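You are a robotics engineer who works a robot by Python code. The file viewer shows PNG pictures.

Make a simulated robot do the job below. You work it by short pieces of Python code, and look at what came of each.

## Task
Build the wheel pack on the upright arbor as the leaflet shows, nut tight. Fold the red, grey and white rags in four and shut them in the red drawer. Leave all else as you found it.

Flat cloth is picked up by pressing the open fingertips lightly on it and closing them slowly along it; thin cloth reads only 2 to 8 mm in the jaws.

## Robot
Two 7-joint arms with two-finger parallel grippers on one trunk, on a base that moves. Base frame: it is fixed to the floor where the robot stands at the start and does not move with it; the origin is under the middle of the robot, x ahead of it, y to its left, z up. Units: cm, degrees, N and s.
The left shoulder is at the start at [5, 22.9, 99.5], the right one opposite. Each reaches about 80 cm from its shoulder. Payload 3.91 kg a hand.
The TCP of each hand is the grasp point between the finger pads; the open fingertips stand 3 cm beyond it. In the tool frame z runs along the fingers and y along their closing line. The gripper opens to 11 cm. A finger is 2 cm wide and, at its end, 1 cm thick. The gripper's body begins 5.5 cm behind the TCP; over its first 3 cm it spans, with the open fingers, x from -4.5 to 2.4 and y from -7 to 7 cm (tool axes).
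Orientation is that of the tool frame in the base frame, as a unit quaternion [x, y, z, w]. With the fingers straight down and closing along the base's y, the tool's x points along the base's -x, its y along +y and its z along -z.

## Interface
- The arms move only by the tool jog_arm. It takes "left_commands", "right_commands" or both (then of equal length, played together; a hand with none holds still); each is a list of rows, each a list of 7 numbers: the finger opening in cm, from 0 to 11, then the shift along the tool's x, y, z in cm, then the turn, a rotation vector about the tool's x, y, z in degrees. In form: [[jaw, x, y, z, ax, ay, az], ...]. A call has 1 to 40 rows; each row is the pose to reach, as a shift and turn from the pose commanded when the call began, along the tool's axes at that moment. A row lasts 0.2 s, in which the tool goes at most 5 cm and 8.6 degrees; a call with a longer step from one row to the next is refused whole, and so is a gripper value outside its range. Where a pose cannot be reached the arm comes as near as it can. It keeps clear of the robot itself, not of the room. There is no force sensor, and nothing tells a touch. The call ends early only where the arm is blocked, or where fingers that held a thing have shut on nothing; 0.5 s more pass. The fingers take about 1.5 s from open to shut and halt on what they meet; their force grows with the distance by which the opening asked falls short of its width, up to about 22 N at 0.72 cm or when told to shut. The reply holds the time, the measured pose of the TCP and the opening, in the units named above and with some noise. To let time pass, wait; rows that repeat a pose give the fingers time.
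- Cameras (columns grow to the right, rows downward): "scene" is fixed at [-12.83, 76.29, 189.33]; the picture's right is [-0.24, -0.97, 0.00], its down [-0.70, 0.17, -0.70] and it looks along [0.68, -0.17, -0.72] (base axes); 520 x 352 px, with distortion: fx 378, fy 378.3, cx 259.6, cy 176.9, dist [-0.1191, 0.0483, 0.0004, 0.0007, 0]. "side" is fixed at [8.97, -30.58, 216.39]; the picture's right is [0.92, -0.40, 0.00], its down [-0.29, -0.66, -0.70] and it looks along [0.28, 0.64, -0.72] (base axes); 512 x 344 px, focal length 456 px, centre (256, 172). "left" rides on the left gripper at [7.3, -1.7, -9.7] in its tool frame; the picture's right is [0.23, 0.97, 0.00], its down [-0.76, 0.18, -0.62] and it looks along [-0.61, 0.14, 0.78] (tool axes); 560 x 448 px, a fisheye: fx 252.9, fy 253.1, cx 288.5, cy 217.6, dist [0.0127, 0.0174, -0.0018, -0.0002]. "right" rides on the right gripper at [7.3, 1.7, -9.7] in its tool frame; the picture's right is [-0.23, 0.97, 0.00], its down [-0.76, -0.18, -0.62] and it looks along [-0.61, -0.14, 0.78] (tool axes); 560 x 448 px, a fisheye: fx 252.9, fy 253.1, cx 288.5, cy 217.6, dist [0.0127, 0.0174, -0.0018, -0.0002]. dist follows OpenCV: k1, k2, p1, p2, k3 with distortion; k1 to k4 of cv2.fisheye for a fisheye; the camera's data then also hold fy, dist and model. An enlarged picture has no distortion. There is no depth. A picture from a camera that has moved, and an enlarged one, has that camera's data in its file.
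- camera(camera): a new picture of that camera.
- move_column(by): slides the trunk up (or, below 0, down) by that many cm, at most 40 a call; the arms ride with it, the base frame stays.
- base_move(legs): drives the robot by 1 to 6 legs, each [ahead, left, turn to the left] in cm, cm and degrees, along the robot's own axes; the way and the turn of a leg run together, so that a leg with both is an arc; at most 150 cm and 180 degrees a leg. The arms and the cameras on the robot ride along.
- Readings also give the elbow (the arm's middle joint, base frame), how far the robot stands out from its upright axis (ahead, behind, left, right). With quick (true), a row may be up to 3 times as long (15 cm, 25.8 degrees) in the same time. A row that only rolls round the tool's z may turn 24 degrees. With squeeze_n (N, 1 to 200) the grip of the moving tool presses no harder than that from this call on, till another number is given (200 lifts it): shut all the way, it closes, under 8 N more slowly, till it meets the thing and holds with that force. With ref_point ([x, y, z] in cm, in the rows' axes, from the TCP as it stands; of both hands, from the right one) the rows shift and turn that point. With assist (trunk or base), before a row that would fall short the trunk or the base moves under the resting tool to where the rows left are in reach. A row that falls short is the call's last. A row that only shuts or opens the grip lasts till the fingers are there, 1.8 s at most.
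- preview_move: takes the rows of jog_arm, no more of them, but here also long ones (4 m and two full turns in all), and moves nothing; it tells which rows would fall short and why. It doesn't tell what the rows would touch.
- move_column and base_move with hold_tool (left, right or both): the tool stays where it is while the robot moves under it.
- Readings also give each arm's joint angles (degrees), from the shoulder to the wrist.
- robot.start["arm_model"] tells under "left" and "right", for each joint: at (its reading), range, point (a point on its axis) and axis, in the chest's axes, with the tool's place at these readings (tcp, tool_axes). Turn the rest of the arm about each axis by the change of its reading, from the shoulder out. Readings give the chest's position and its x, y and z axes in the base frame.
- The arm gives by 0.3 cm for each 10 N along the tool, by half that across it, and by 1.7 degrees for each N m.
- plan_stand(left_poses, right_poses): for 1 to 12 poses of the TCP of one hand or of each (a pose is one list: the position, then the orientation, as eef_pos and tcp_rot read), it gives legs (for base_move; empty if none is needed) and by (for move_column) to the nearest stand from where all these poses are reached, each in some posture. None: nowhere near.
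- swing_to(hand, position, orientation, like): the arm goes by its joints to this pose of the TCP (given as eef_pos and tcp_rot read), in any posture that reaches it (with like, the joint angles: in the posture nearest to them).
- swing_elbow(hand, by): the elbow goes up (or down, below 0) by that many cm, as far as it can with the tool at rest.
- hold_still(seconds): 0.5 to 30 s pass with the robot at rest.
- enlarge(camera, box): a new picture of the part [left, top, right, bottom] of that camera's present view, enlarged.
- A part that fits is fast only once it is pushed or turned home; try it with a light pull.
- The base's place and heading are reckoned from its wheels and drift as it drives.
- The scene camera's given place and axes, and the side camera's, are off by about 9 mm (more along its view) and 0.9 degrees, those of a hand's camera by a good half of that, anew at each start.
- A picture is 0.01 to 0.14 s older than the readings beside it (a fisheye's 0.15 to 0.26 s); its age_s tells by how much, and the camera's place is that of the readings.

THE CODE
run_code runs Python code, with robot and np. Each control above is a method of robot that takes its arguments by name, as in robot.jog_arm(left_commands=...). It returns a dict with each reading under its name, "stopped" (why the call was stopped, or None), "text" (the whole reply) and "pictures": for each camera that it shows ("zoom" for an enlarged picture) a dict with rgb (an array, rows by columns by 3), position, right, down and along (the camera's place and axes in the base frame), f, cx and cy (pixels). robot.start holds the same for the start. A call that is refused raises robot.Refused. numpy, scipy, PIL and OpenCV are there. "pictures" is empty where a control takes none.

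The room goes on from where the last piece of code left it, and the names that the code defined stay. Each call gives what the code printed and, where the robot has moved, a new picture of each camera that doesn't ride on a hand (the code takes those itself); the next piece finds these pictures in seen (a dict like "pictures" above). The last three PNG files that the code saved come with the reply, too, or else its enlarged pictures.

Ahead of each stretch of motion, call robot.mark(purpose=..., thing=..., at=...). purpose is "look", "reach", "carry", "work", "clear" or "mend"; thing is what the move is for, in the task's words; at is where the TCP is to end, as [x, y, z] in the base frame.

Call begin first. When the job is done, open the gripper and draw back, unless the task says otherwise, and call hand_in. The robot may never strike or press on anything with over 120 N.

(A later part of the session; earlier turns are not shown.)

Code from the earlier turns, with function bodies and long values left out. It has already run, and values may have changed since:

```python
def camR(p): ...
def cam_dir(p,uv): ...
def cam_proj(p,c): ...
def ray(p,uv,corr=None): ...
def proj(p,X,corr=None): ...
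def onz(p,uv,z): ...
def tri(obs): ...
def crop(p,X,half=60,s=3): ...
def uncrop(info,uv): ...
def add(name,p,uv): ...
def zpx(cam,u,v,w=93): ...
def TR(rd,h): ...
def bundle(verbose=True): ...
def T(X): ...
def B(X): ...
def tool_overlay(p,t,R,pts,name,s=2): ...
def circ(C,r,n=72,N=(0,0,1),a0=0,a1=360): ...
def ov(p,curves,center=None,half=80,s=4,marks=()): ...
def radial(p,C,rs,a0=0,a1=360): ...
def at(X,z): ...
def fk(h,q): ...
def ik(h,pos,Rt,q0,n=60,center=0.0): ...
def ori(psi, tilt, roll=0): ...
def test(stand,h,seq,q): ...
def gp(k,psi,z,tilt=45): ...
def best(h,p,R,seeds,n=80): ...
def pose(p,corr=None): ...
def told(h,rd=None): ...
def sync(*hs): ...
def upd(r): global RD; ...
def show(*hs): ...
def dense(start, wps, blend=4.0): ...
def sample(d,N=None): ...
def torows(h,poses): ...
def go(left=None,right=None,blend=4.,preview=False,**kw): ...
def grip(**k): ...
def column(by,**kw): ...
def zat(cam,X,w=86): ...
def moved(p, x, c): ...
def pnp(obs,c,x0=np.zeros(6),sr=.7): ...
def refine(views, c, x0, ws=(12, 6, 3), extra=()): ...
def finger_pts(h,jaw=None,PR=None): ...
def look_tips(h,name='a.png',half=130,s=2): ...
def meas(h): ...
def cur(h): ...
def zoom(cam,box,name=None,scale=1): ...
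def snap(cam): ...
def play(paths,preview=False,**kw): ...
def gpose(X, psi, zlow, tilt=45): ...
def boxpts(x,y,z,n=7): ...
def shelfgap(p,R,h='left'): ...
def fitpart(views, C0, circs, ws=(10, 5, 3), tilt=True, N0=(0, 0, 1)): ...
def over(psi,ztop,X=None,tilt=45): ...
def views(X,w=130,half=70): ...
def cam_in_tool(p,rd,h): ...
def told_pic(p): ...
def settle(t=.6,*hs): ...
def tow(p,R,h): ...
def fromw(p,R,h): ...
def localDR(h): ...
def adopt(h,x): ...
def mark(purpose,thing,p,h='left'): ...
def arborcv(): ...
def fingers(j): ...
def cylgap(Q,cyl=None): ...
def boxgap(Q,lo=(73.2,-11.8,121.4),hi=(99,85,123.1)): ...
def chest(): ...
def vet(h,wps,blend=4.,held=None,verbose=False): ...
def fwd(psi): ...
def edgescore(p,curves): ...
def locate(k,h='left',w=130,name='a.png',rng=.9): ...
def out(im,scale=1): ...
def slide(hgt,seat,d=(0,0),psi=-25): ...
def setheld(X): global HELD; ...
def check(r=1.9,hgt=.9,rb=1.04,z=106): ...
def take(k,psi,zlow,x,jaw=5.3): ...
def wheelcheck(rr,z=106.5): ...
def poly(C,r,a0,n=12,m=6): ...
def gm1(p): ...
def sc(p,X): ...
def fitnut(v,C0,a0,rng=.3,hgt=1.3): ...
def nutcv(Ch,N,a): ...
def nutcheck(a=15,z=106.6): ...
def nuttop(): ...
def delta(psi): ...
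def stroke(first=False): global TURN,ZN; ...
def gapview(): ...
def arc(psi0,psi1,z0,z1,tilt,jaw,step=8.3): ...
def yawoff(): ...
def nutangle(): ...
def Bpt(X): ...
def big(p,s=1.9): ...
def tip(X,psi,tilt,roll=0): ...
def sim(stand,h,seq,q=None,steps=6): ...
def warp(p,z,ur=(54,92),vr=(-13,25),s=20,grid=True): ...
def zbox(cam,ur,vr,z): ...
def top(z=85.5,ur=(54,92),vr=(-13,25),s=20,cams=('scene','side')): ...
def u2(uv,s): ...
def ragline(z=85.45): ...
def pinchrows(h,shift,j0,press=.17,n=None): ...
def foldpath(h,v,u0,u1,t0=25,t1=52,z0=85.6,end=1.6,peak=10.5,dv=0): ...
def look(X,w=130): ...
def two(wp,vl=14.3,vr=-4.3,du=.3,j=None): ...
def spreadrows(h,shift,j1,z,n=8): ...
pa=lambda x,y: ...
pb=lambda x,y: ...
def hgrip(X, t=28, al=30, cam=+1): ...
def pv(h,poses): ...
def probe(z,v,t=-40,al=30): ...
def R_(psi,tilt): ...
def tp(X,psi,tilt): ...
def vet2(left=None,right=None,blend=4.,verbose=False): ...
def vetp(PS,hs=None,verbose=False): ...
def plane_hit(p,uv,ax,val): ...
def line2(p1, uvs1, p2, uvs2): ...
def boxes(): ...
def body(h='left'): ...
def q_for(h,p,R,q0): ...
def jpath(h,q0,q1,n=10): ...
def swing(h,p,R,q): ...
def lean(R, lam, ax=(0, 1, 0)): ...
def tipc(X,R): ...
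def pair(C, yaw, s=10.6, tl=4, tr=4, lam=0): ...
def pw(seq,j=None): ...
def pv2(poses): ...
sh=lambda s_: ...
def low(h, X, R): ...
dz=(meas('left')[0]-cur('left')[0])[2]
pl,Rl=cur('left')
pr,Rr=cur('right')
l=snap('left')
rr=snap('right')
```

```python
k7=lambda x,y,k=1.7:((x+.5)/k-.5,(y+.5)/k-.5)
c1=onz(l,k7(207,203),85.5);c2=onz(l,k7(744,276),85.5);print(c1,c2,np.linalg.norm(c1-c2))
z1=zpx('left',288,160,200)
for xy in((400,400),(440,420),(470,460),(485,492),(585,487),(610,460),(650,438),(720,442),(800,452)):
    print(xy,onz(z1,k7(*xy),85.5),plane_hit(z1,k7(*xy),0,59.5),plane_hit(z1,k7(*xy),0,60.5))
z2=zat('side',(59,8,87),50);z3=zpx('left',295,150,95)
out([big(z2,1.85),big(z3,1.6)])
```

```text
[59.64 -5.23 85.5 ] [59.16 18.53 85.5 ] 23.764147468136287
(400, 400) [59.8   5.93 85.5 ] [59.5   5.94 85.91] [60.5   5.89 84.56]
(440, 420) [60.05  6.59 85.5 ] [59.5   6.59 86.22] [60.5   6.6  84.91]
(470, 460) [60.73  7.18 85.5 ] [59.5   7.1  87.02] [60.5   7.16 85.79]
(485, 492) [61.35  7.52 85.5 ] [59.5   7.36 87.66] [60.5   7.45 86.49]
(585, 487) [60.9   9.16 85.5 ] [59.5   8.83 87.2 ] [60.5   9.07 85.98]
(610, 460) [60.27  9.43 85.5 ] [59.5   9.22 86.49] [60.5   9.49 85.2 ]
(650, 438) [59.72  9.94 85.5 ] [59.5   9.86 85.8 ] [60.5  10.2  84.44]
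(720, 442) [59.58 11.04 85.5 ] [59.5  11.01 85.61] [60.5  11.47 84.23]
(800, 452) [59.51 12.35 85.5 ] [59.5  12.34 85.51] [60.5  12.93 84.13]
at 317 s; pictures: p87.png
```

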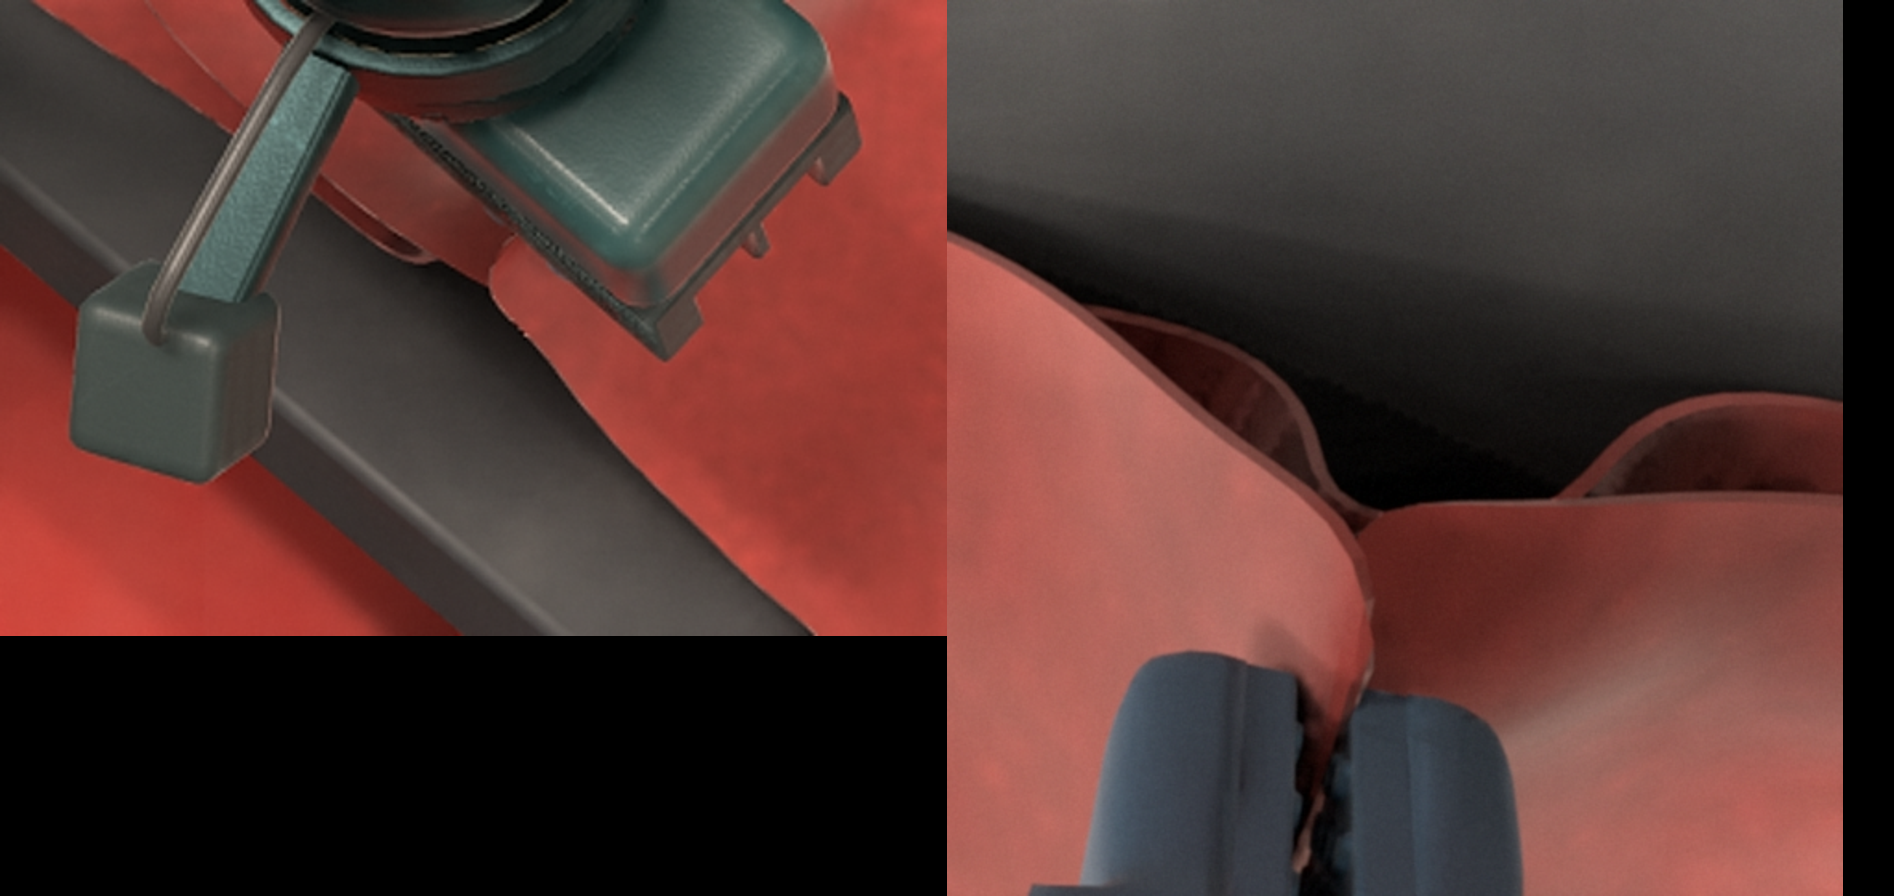

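```python
pl,Rl=cur('left');pr,Rr=cur('right')
mark('mend','red rag',pl+[0,1.8,0])
go(left=[(pl+[0,1.8,0],Rl,0,1.)],right=[(pr+[0,2.2,2.0],Rr,0,1.)])
l=snap('left');rr=snap('right');out([big(l,1.7),big(rr,1.7)])
z1=zpx('left',288,160,200);z2=zat('side',(60,8,87),70)
out([big(z1,1.7),big(z2,1.85)])
out([warp(l,85.5,(52,76),(-10,24),26),warp(zbox('scene',(52,76),(-10,24),85.5),85.5,(52,76),(-10,24),26)])
```

```text
left t=318.7 at [59.66  9.2  92.46] off [0.14 0.04 0.04] rot off [-0.18 -0.02  0.08] jaw 0.24 q [  51.   17.  -61.  100.   39. -101.   62.] elbow [ 41.  37. 102.]
right t=318.7 at [70.71  8.66 94.66] off [ 0.02 -0.05 -0.05] rot off [-0.13  0.32 -0.02] jaw 0.22 q [  84.   -5.  -91.   44.   83.  -83. -126.] elbow [ 48. -12. 116.]
at 319 s; pictures: scene, side, p88.png, p89.png, p90.png
```

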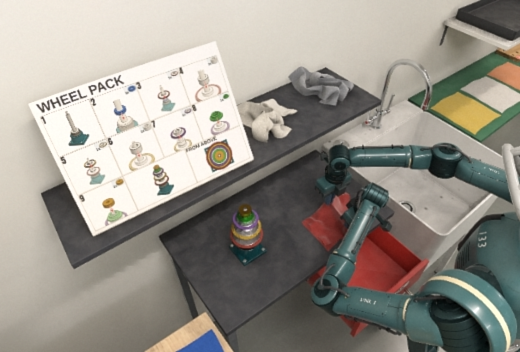

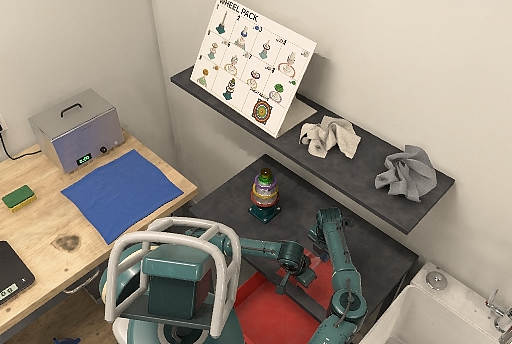

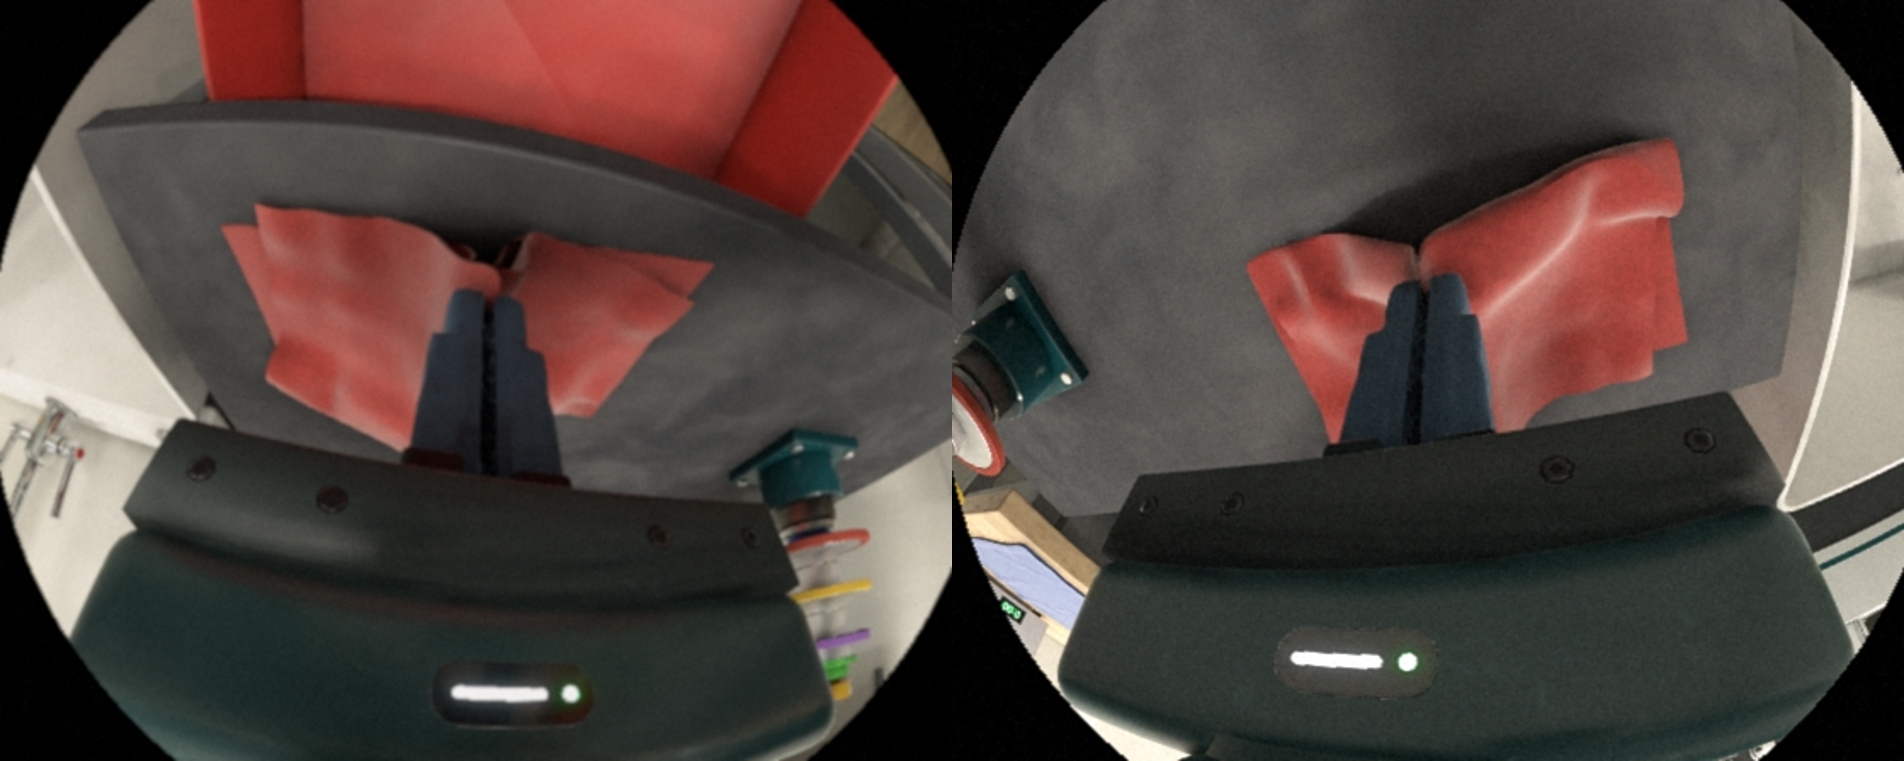

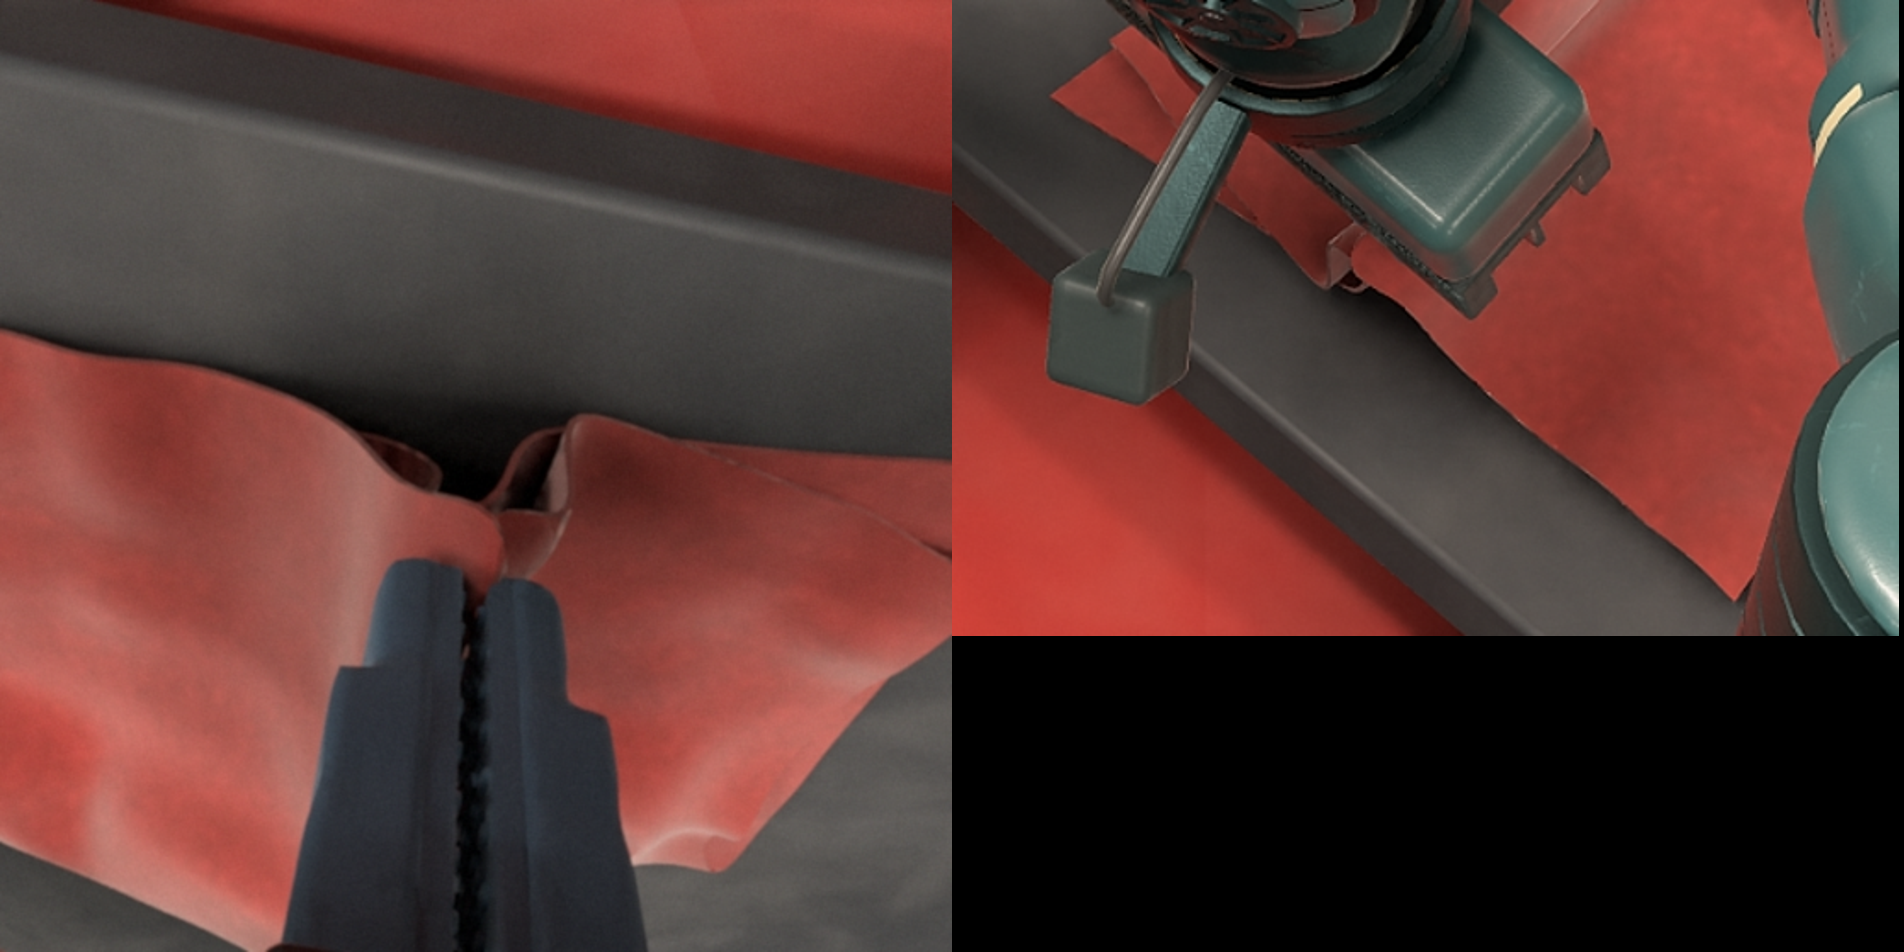

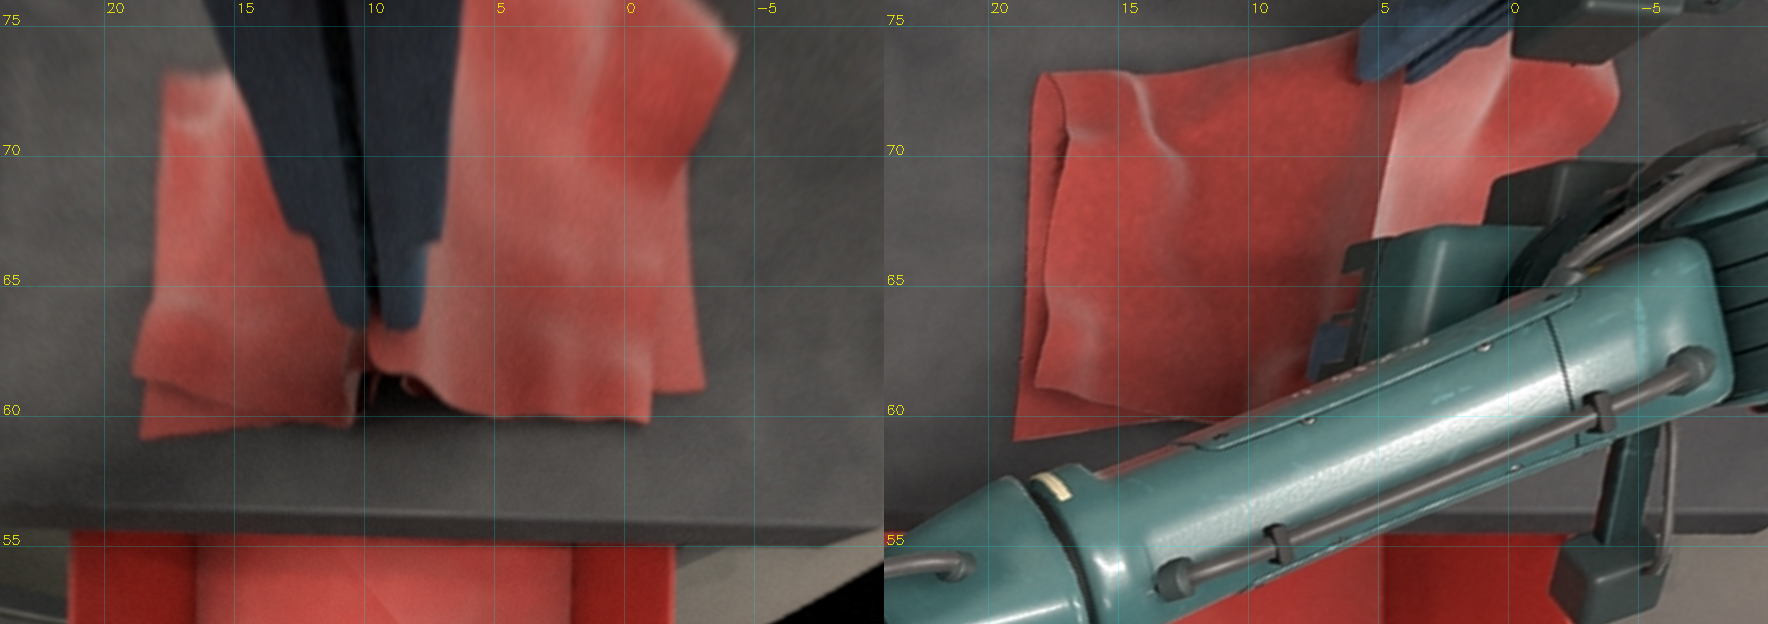

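```python
R1=ori(-2,25)
pa_=tipc((60.9,9.1,88.3),ori(-3,21));pb_=tipc((61.7,8.9,86.9),R1)
mark('mend','red rag',pb_[0])
w=[(pa_[0],pa_[1],0,1.),(pa_[0]+[.2,0,-.2],pa_[1],4.4,.12),(pb_[0],R1,4.4,1.)]
vet2(left=w,blend=0)
go(left=w[:1])
grip(left=4.4)
go(left=w[2:])
z1=zpx('left',288,160,200);z2=zat('side',(60,8,87),70)
out([big(z1,1.7),big(z2,1.85)])
```

```text
left 8 rows {'ik': (-0.0, 7), 'table.f': (1.2, 7)} q range [  48.   17.  -66.  101.   29. -100.   62.] [ 51.  18. -62. 102.  37. -94.  65.]
hand-hand 3.9 at row 0
left t=319.6 at [59.92  9.18 91.1 ] off [0.09 0.02 0.  ] rot off [-0.05  0.13 -0.18] jaw 0.24 q [ 50.  18. -64. 101.  35. -97.  64.] elbow [ 41.  37. 101.]
left t=320.6 at [59.87  9.18 91.06] off [ 0.05  0.02 -0.04] rot off [ 0.06  0.11 -0.16] jaw 4.37 q [ 50.  18. -64. 101.  34. -97.  64.] elbow [ 41.  37. 101.]
left t=321.6 at [60.55  8.94 89.62] off [ 0.11 -0.    0.  ] rot off [ 0.21  0.23 -0.26] jaw 4.37 q [ 49.  18. -66. 101.  29. -94.  66.] elbow [ 41.  37. 101.]
at 322 s; pictures: scene, side, p91.png
```

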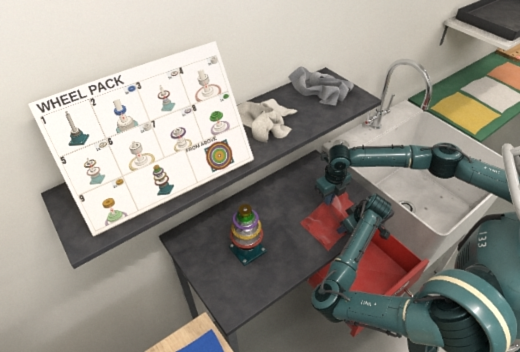

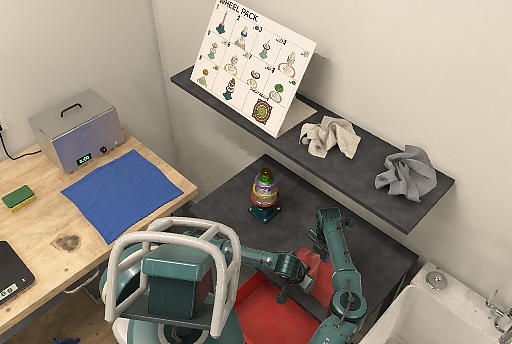

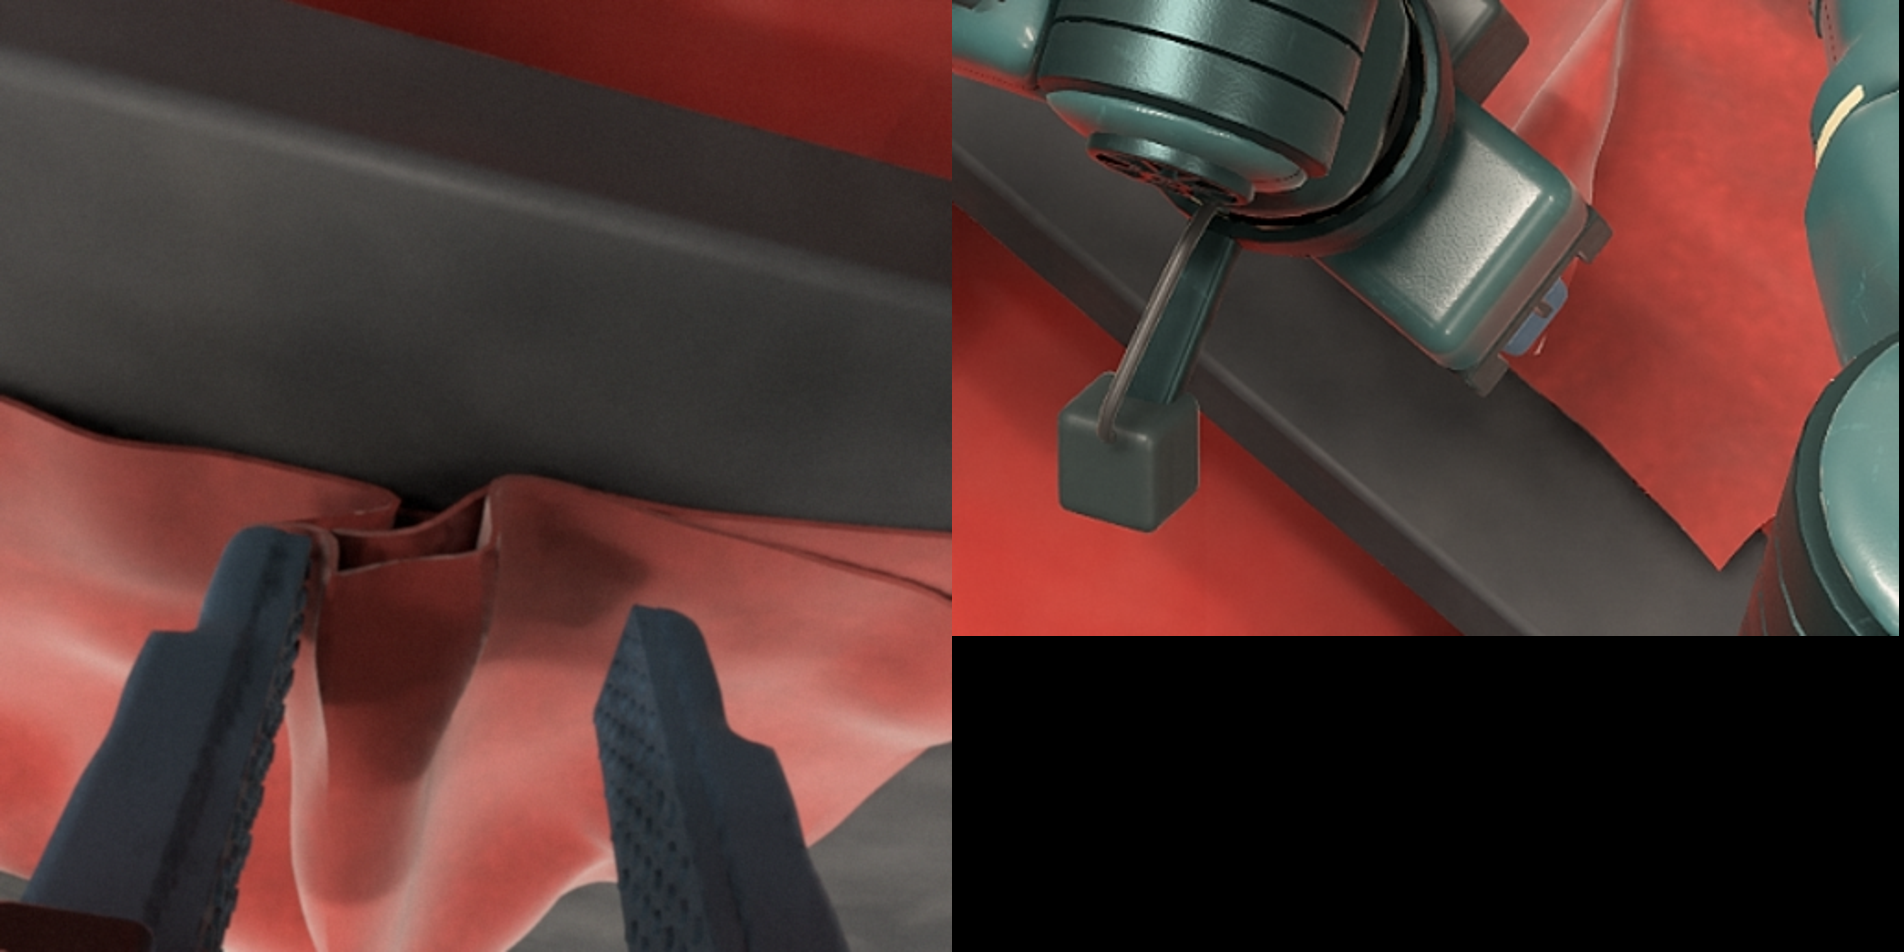

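```python
p,R=cur('left')
play({'left':[(p+np.array([0,-.5,-.45])*min(1,k/2),R,4.4*(1-k/5)) for k in range(1,6)]+[(p+[0,-.5,-.45],R,0)]});show('left')
tipL=lambda h:cur(h)[0]+3*cur(h)[1][:,2]
print(tipL('left'),tipL('right'),np.linalg.norm(tipL('left')-tipL('right')))
mark('work','red rag',(61,8.5,94))
a_=tipc((60.7,8.5,91.5),ori(-1,17));b_=tipc((70.6,8.6,92.3),ori(179,-4))
vet2(left=[(*a_,0,1.6)],right=[(*b_,0,1.6)])
go(left=[(*a_,0,1.6)],right=[(*b_,0,1.6)])
l=snap('left');rr=snap('right');out([big(l,1.7),big(rr,1.7)])
z1=zpx('left',288,160,200);z2=zat('side',(62,8,89),90)
out([big(z1,1.7),big(z2,1.85)])
```

```text
left t=323.8 at [60.43  8.42 89.17] off [-0.   -0.02  0.  ] rot off [ 0.18  0.12 -0.27] jaw 0.36 q [ 49.  17. -67. 100.  29. -94.  66.] elbow [ 40.  37. 101.]
[61.7   8.4  86.45] [70.9   8.7  91.72] 10.605401075794344
left 4 rows {'ik': (-0.0, 3), 'table.f': (1.8, 0)} q range [  50.   15.  -65.  100.   31. -104.   65.] [ 53.  17. -61. 100.  39. -96.  66.]
right 4 rows {'ik': (-0.0, 3), 'shelf': (3.8, 3)} q range [  84.   -4.  -91.   45.   83.  -83. -128.] [  84.   -4.  -91.   47.   83.  -83. -126.]
hand-hand 2.2 at row 3
left t=325.1 at [59.86  8.57 94.37] off [0.04 0.06 0.  ] rot off [0.11 0.05 0.08] jaw 0.36 q [  53.   15.  -60.  100.   39. -104.   65.] elbow [ 42.  36. 102.]
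right t=325.1 at [70.45  8.63 95.26] off [ 0.06  0.03 -0.03] rot off [ 0.1   0.24 -0.09] jaw 0.22 q [  85.   -4.  -93.   47.   85.  -82. -128.] elbow [ 48. -12. 117.]
at 325 s; pictures: scene, side, p92.png, p93.png
```

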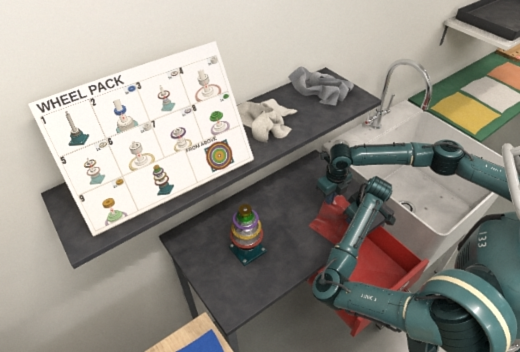

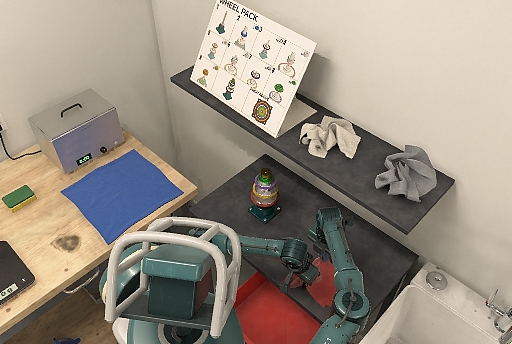

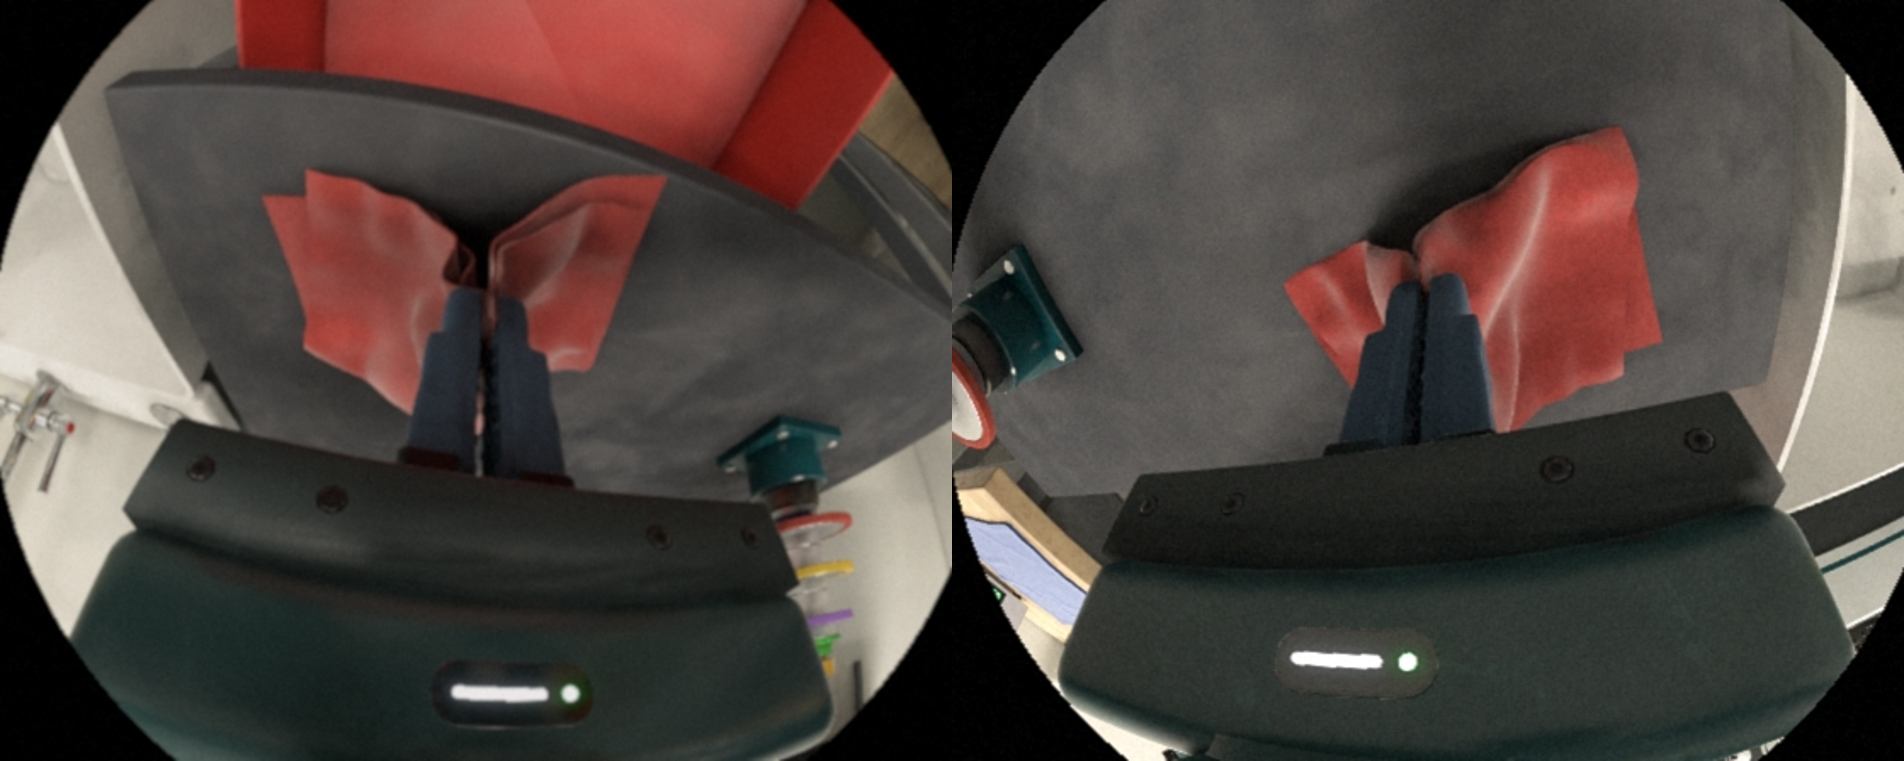

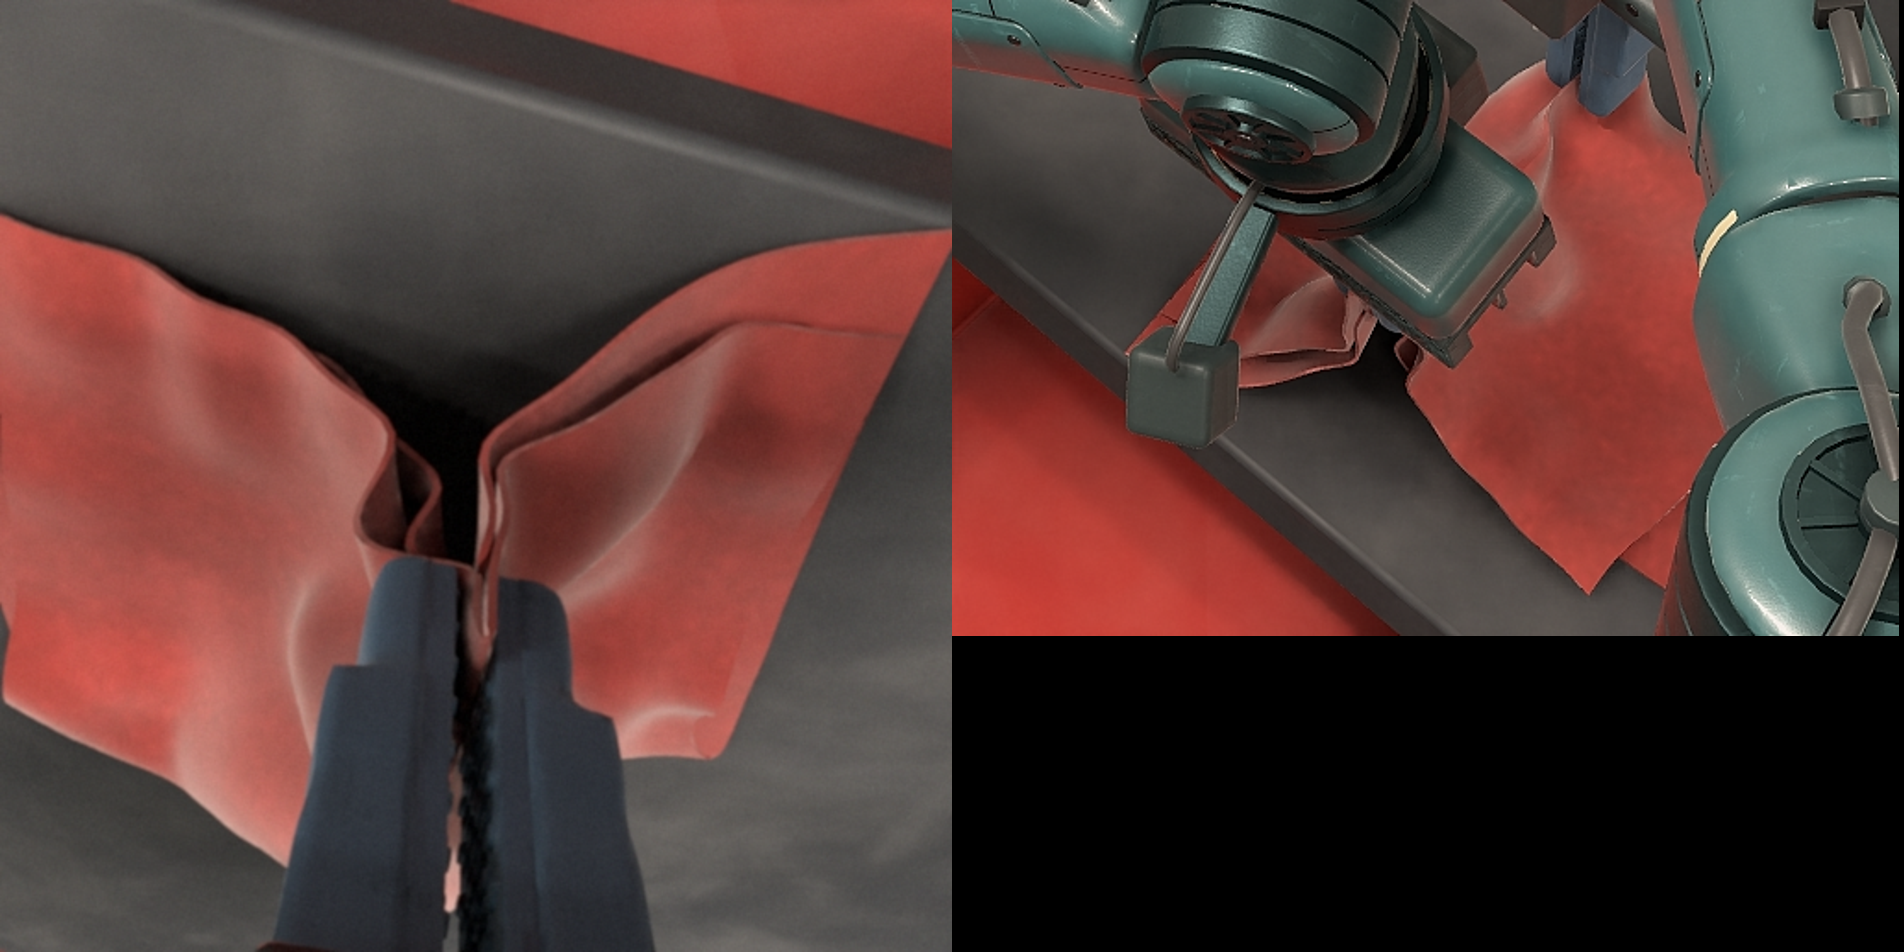

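```python
seq=[(((65.0,8.5,95.0),-3,10.1,16,-5,0),2.0),(((60,9,100.3),-12,10.1,13,-3,0),2.4),(((53,9.5,100.3),-42,10.1,8,2,0),2.8),(((45,10,99),-78,10.1,5,5,0),2.8),(((42,10,97),-90,10.1,5,5,0),2.)]
L,Rr_=pw(seq,0)
vet2(left=L,right=Rr_,blend=3);go(left=L,right=Rr_,blend=3,preview=True)
```

```text
left 23 rows {'ik': (-0.0, 22)} q range [  54.   15.  -61.  101.   41. -114.    4.] [  63.   33.  -56.  135.   78. -106.   65.]
right 23 rows {'ik': (-0.0, 22), 'shelf': (1.9, 1)} q range [  86.   -2.  -93.   50.   85.  -92. -125.] [ 92.  22. -87. 126.  93. -83.  15.]
hand-hand 2.2 at row 14
every row is in reach
at 325 s; pictures: scene, side
```

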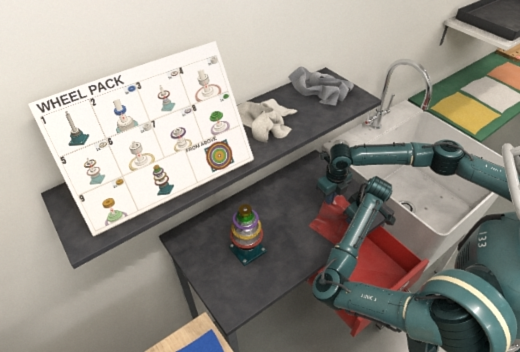

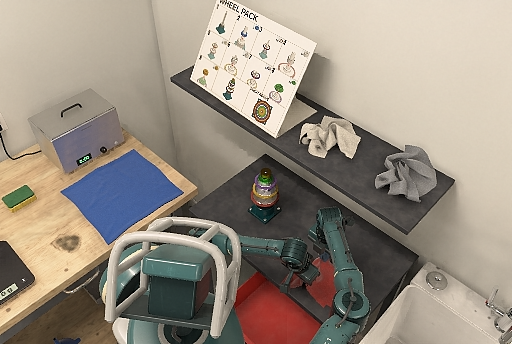

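```python
seq=[(((63.6,8.5,94.6),-3,10.1,18,-7,0),2.0),(((58.5,9,100.0),-14,10.1,15,-4,0),2.4),(((52.5,9.5,100.0),-44,10.1,9,2,0),2.8),(((45,10,99),-78,10.1,5.5,5.5,0),2.8),(((42,10,97),-90,10.1,5,5,0),2.)]
L,Rr_=pw(seq,0)
vet2(left=L,right=Rr_,blend=3)
mark('carry','red rag',L[-1][0])
go(left=L,right=Rr_,blend=3)
l=snap('left');rr=snap('right');out([big(l,1.7),big(rr,1.7)])
a=zat('scene',(42,10,90),130);b=zat('side',(42,10,90),130);out([big(a,1.85),big(b,1.85)])
```

```text
left 23 rows {'ik': (-0.0, 22)} q range [  53.   15.  -61.  102.   40. -114.    4.] [  61.   33.  -56.  135.   78. -106.   66.]
right 23 rows {'ik': (-0.0, 22), 'shelf': (3.4, 0)} q range [  86.   -1.  -93.   53.   83.  -92. -124.] [ 92.  22. -87. 126.  93. -82.  15.]
hand-hand 2.4 at row 14
left t=330.2 at [42.06 15.35 99.98] off [ 0.06  0.04 -0.01] rot off [-0.21  0.06  0.17] jaw 0.36 q [ 70.  38. -74. 135.  81. -98.   6.] elbow [ 42.  47. 112.]
right t=330.2 at [ 42.03   4.65 100.01] off [ 0.03 -0.03  0.02] rot off [0.03 0.3  0.15] jaw 0.22 q [ 88.  21. -90. 126.  87. -86.  14.] elbow [ 47. -26. 119.]
at 331 s; pictures: scene, side, p94.png, p95.png
```

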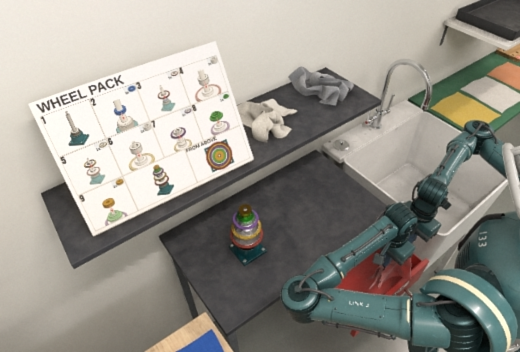

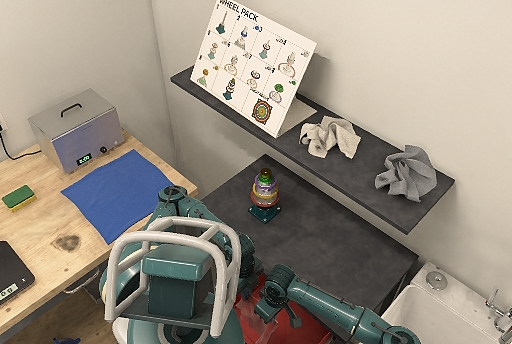

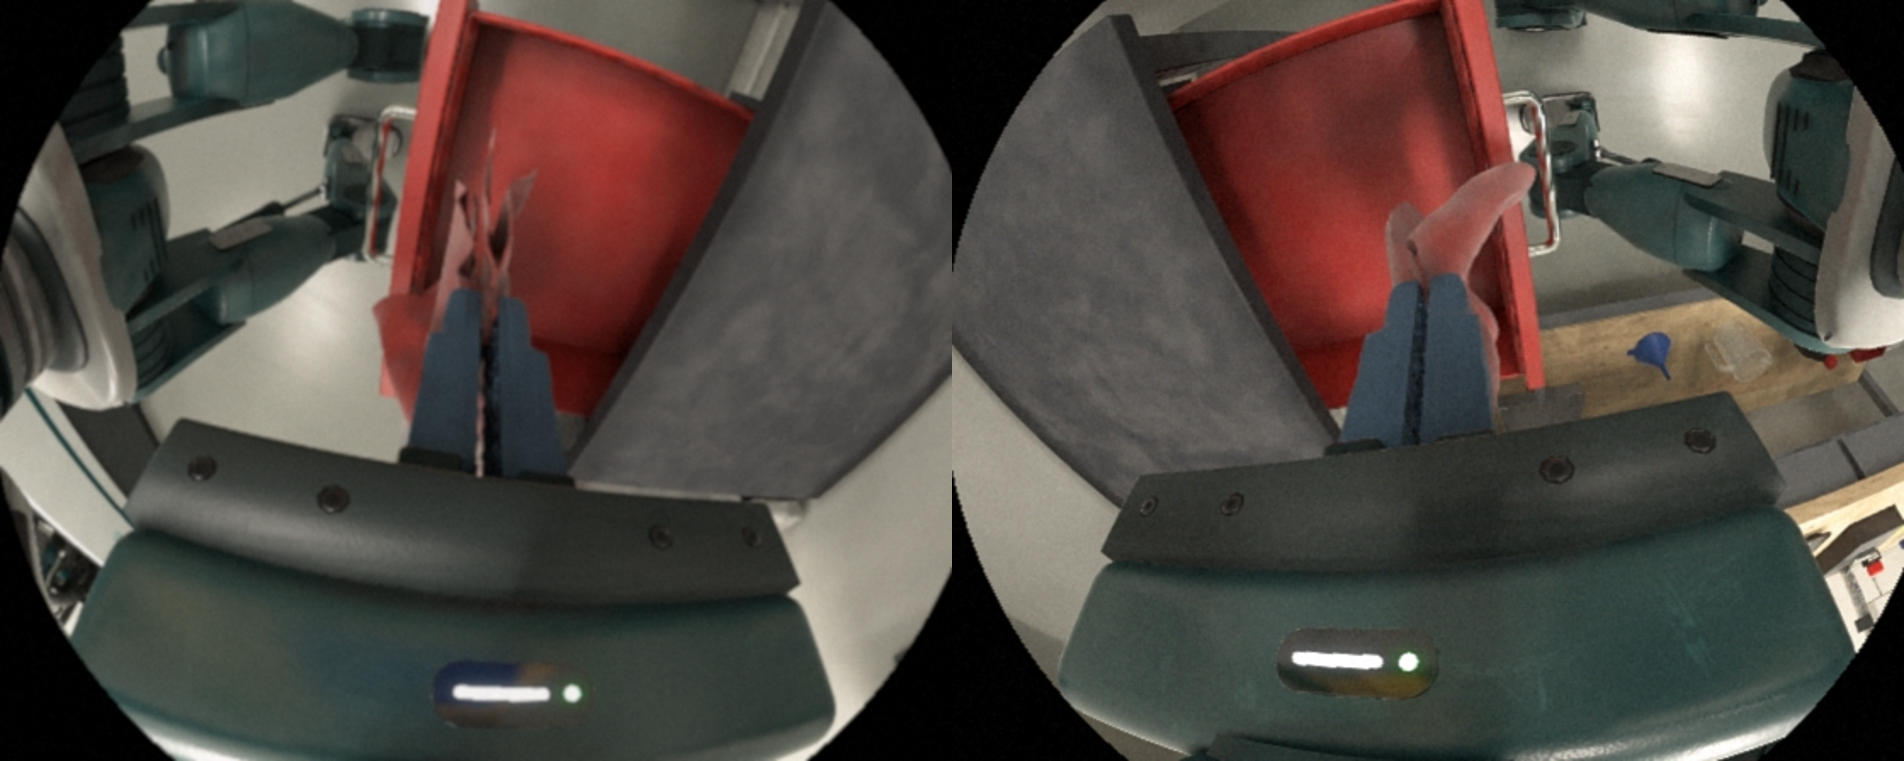

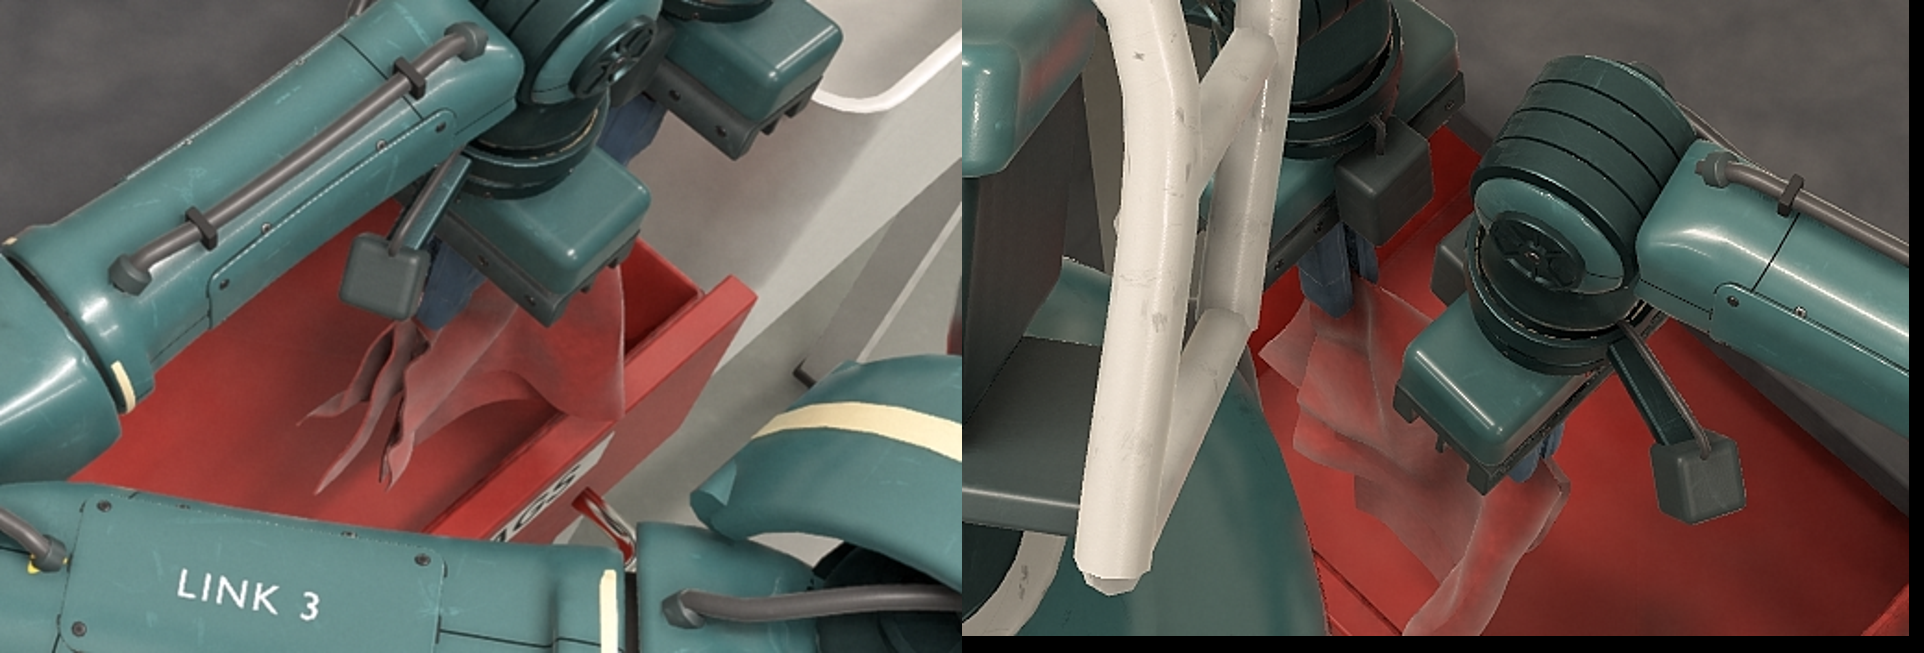

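```python
dw=[np.linspace((38.2,25.15,81.2),(60,25.15,81.2),23),np.linspace((38.2,-5.15,81.2),(60,-5.15,81.2),23),np.linspace((38.2,-6.6,82.3),(38.2,26.4,82.3),34),np.linspace((36.6,-6.6,82.3),(36.6,26.4,82.3),34),
    np.linspace((56.6,-11.4,85.3),(56.6,40,85.3),52),np.linspace((38.6,25,70.8),(60,25,70.8),23),np.linspace((38.6,-5.05,70.8),(60,-5.05,70.8),23)]
out([ov(p,dw,center=(46,10,78),half=150,s=3) for p in(l,rr)])
def layseq(s,t,zf=70.8,v=10.,ue=53.3,h=1.6):
    return [(((34.8,v,95.5),-90,s,t,t,-18),2.4),(((34.6,v,91.5),-90,s,t,t,-20),2.0),(((38.5,v,87.3),-90,s,t,t,-14),2.0),(((42.5,v,82.5),-90,s,t,t,-7),1.8),(((46.3,v,zf+7),-90,s,t,t,0),1.6),(((49.6,v,zf+3.6),-90,s,t,t,8),1.2),(((ue,v,zf+h),-90,s,t,t,20),1.)]
L,Rr_=pw(layseq(10.1,4.5),0)
vet2(left=L,right=Rr_,blend=2);go(left=L,right=Rr_,blend=2,preview=True)
```

```text
left 27 rows {'ik': (-0.0, 26), 'table': (1.0, 26), 'front.f': (2.4, 11), 'sideL': (1.0, 26)} q range [ 48.  34. -93. 104.  28. -98. -10.] [ 70.  39. -74. 135.  92. -67.   9.]
right 27 rows {'ik': (-0.0, 26), 'table': (1.0, 26), 'front.f': (2.4, 11), 'sideR': (1.0, 26)} q range [  65.   16. -113.   96.   37.  -86.    3.] [ 87.  21. -90. 126.  97. -64.  15.]
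hand-hand 2.6 at row 6
every row is in reach
at 331 s; pictures: scene, side, p96.png
```

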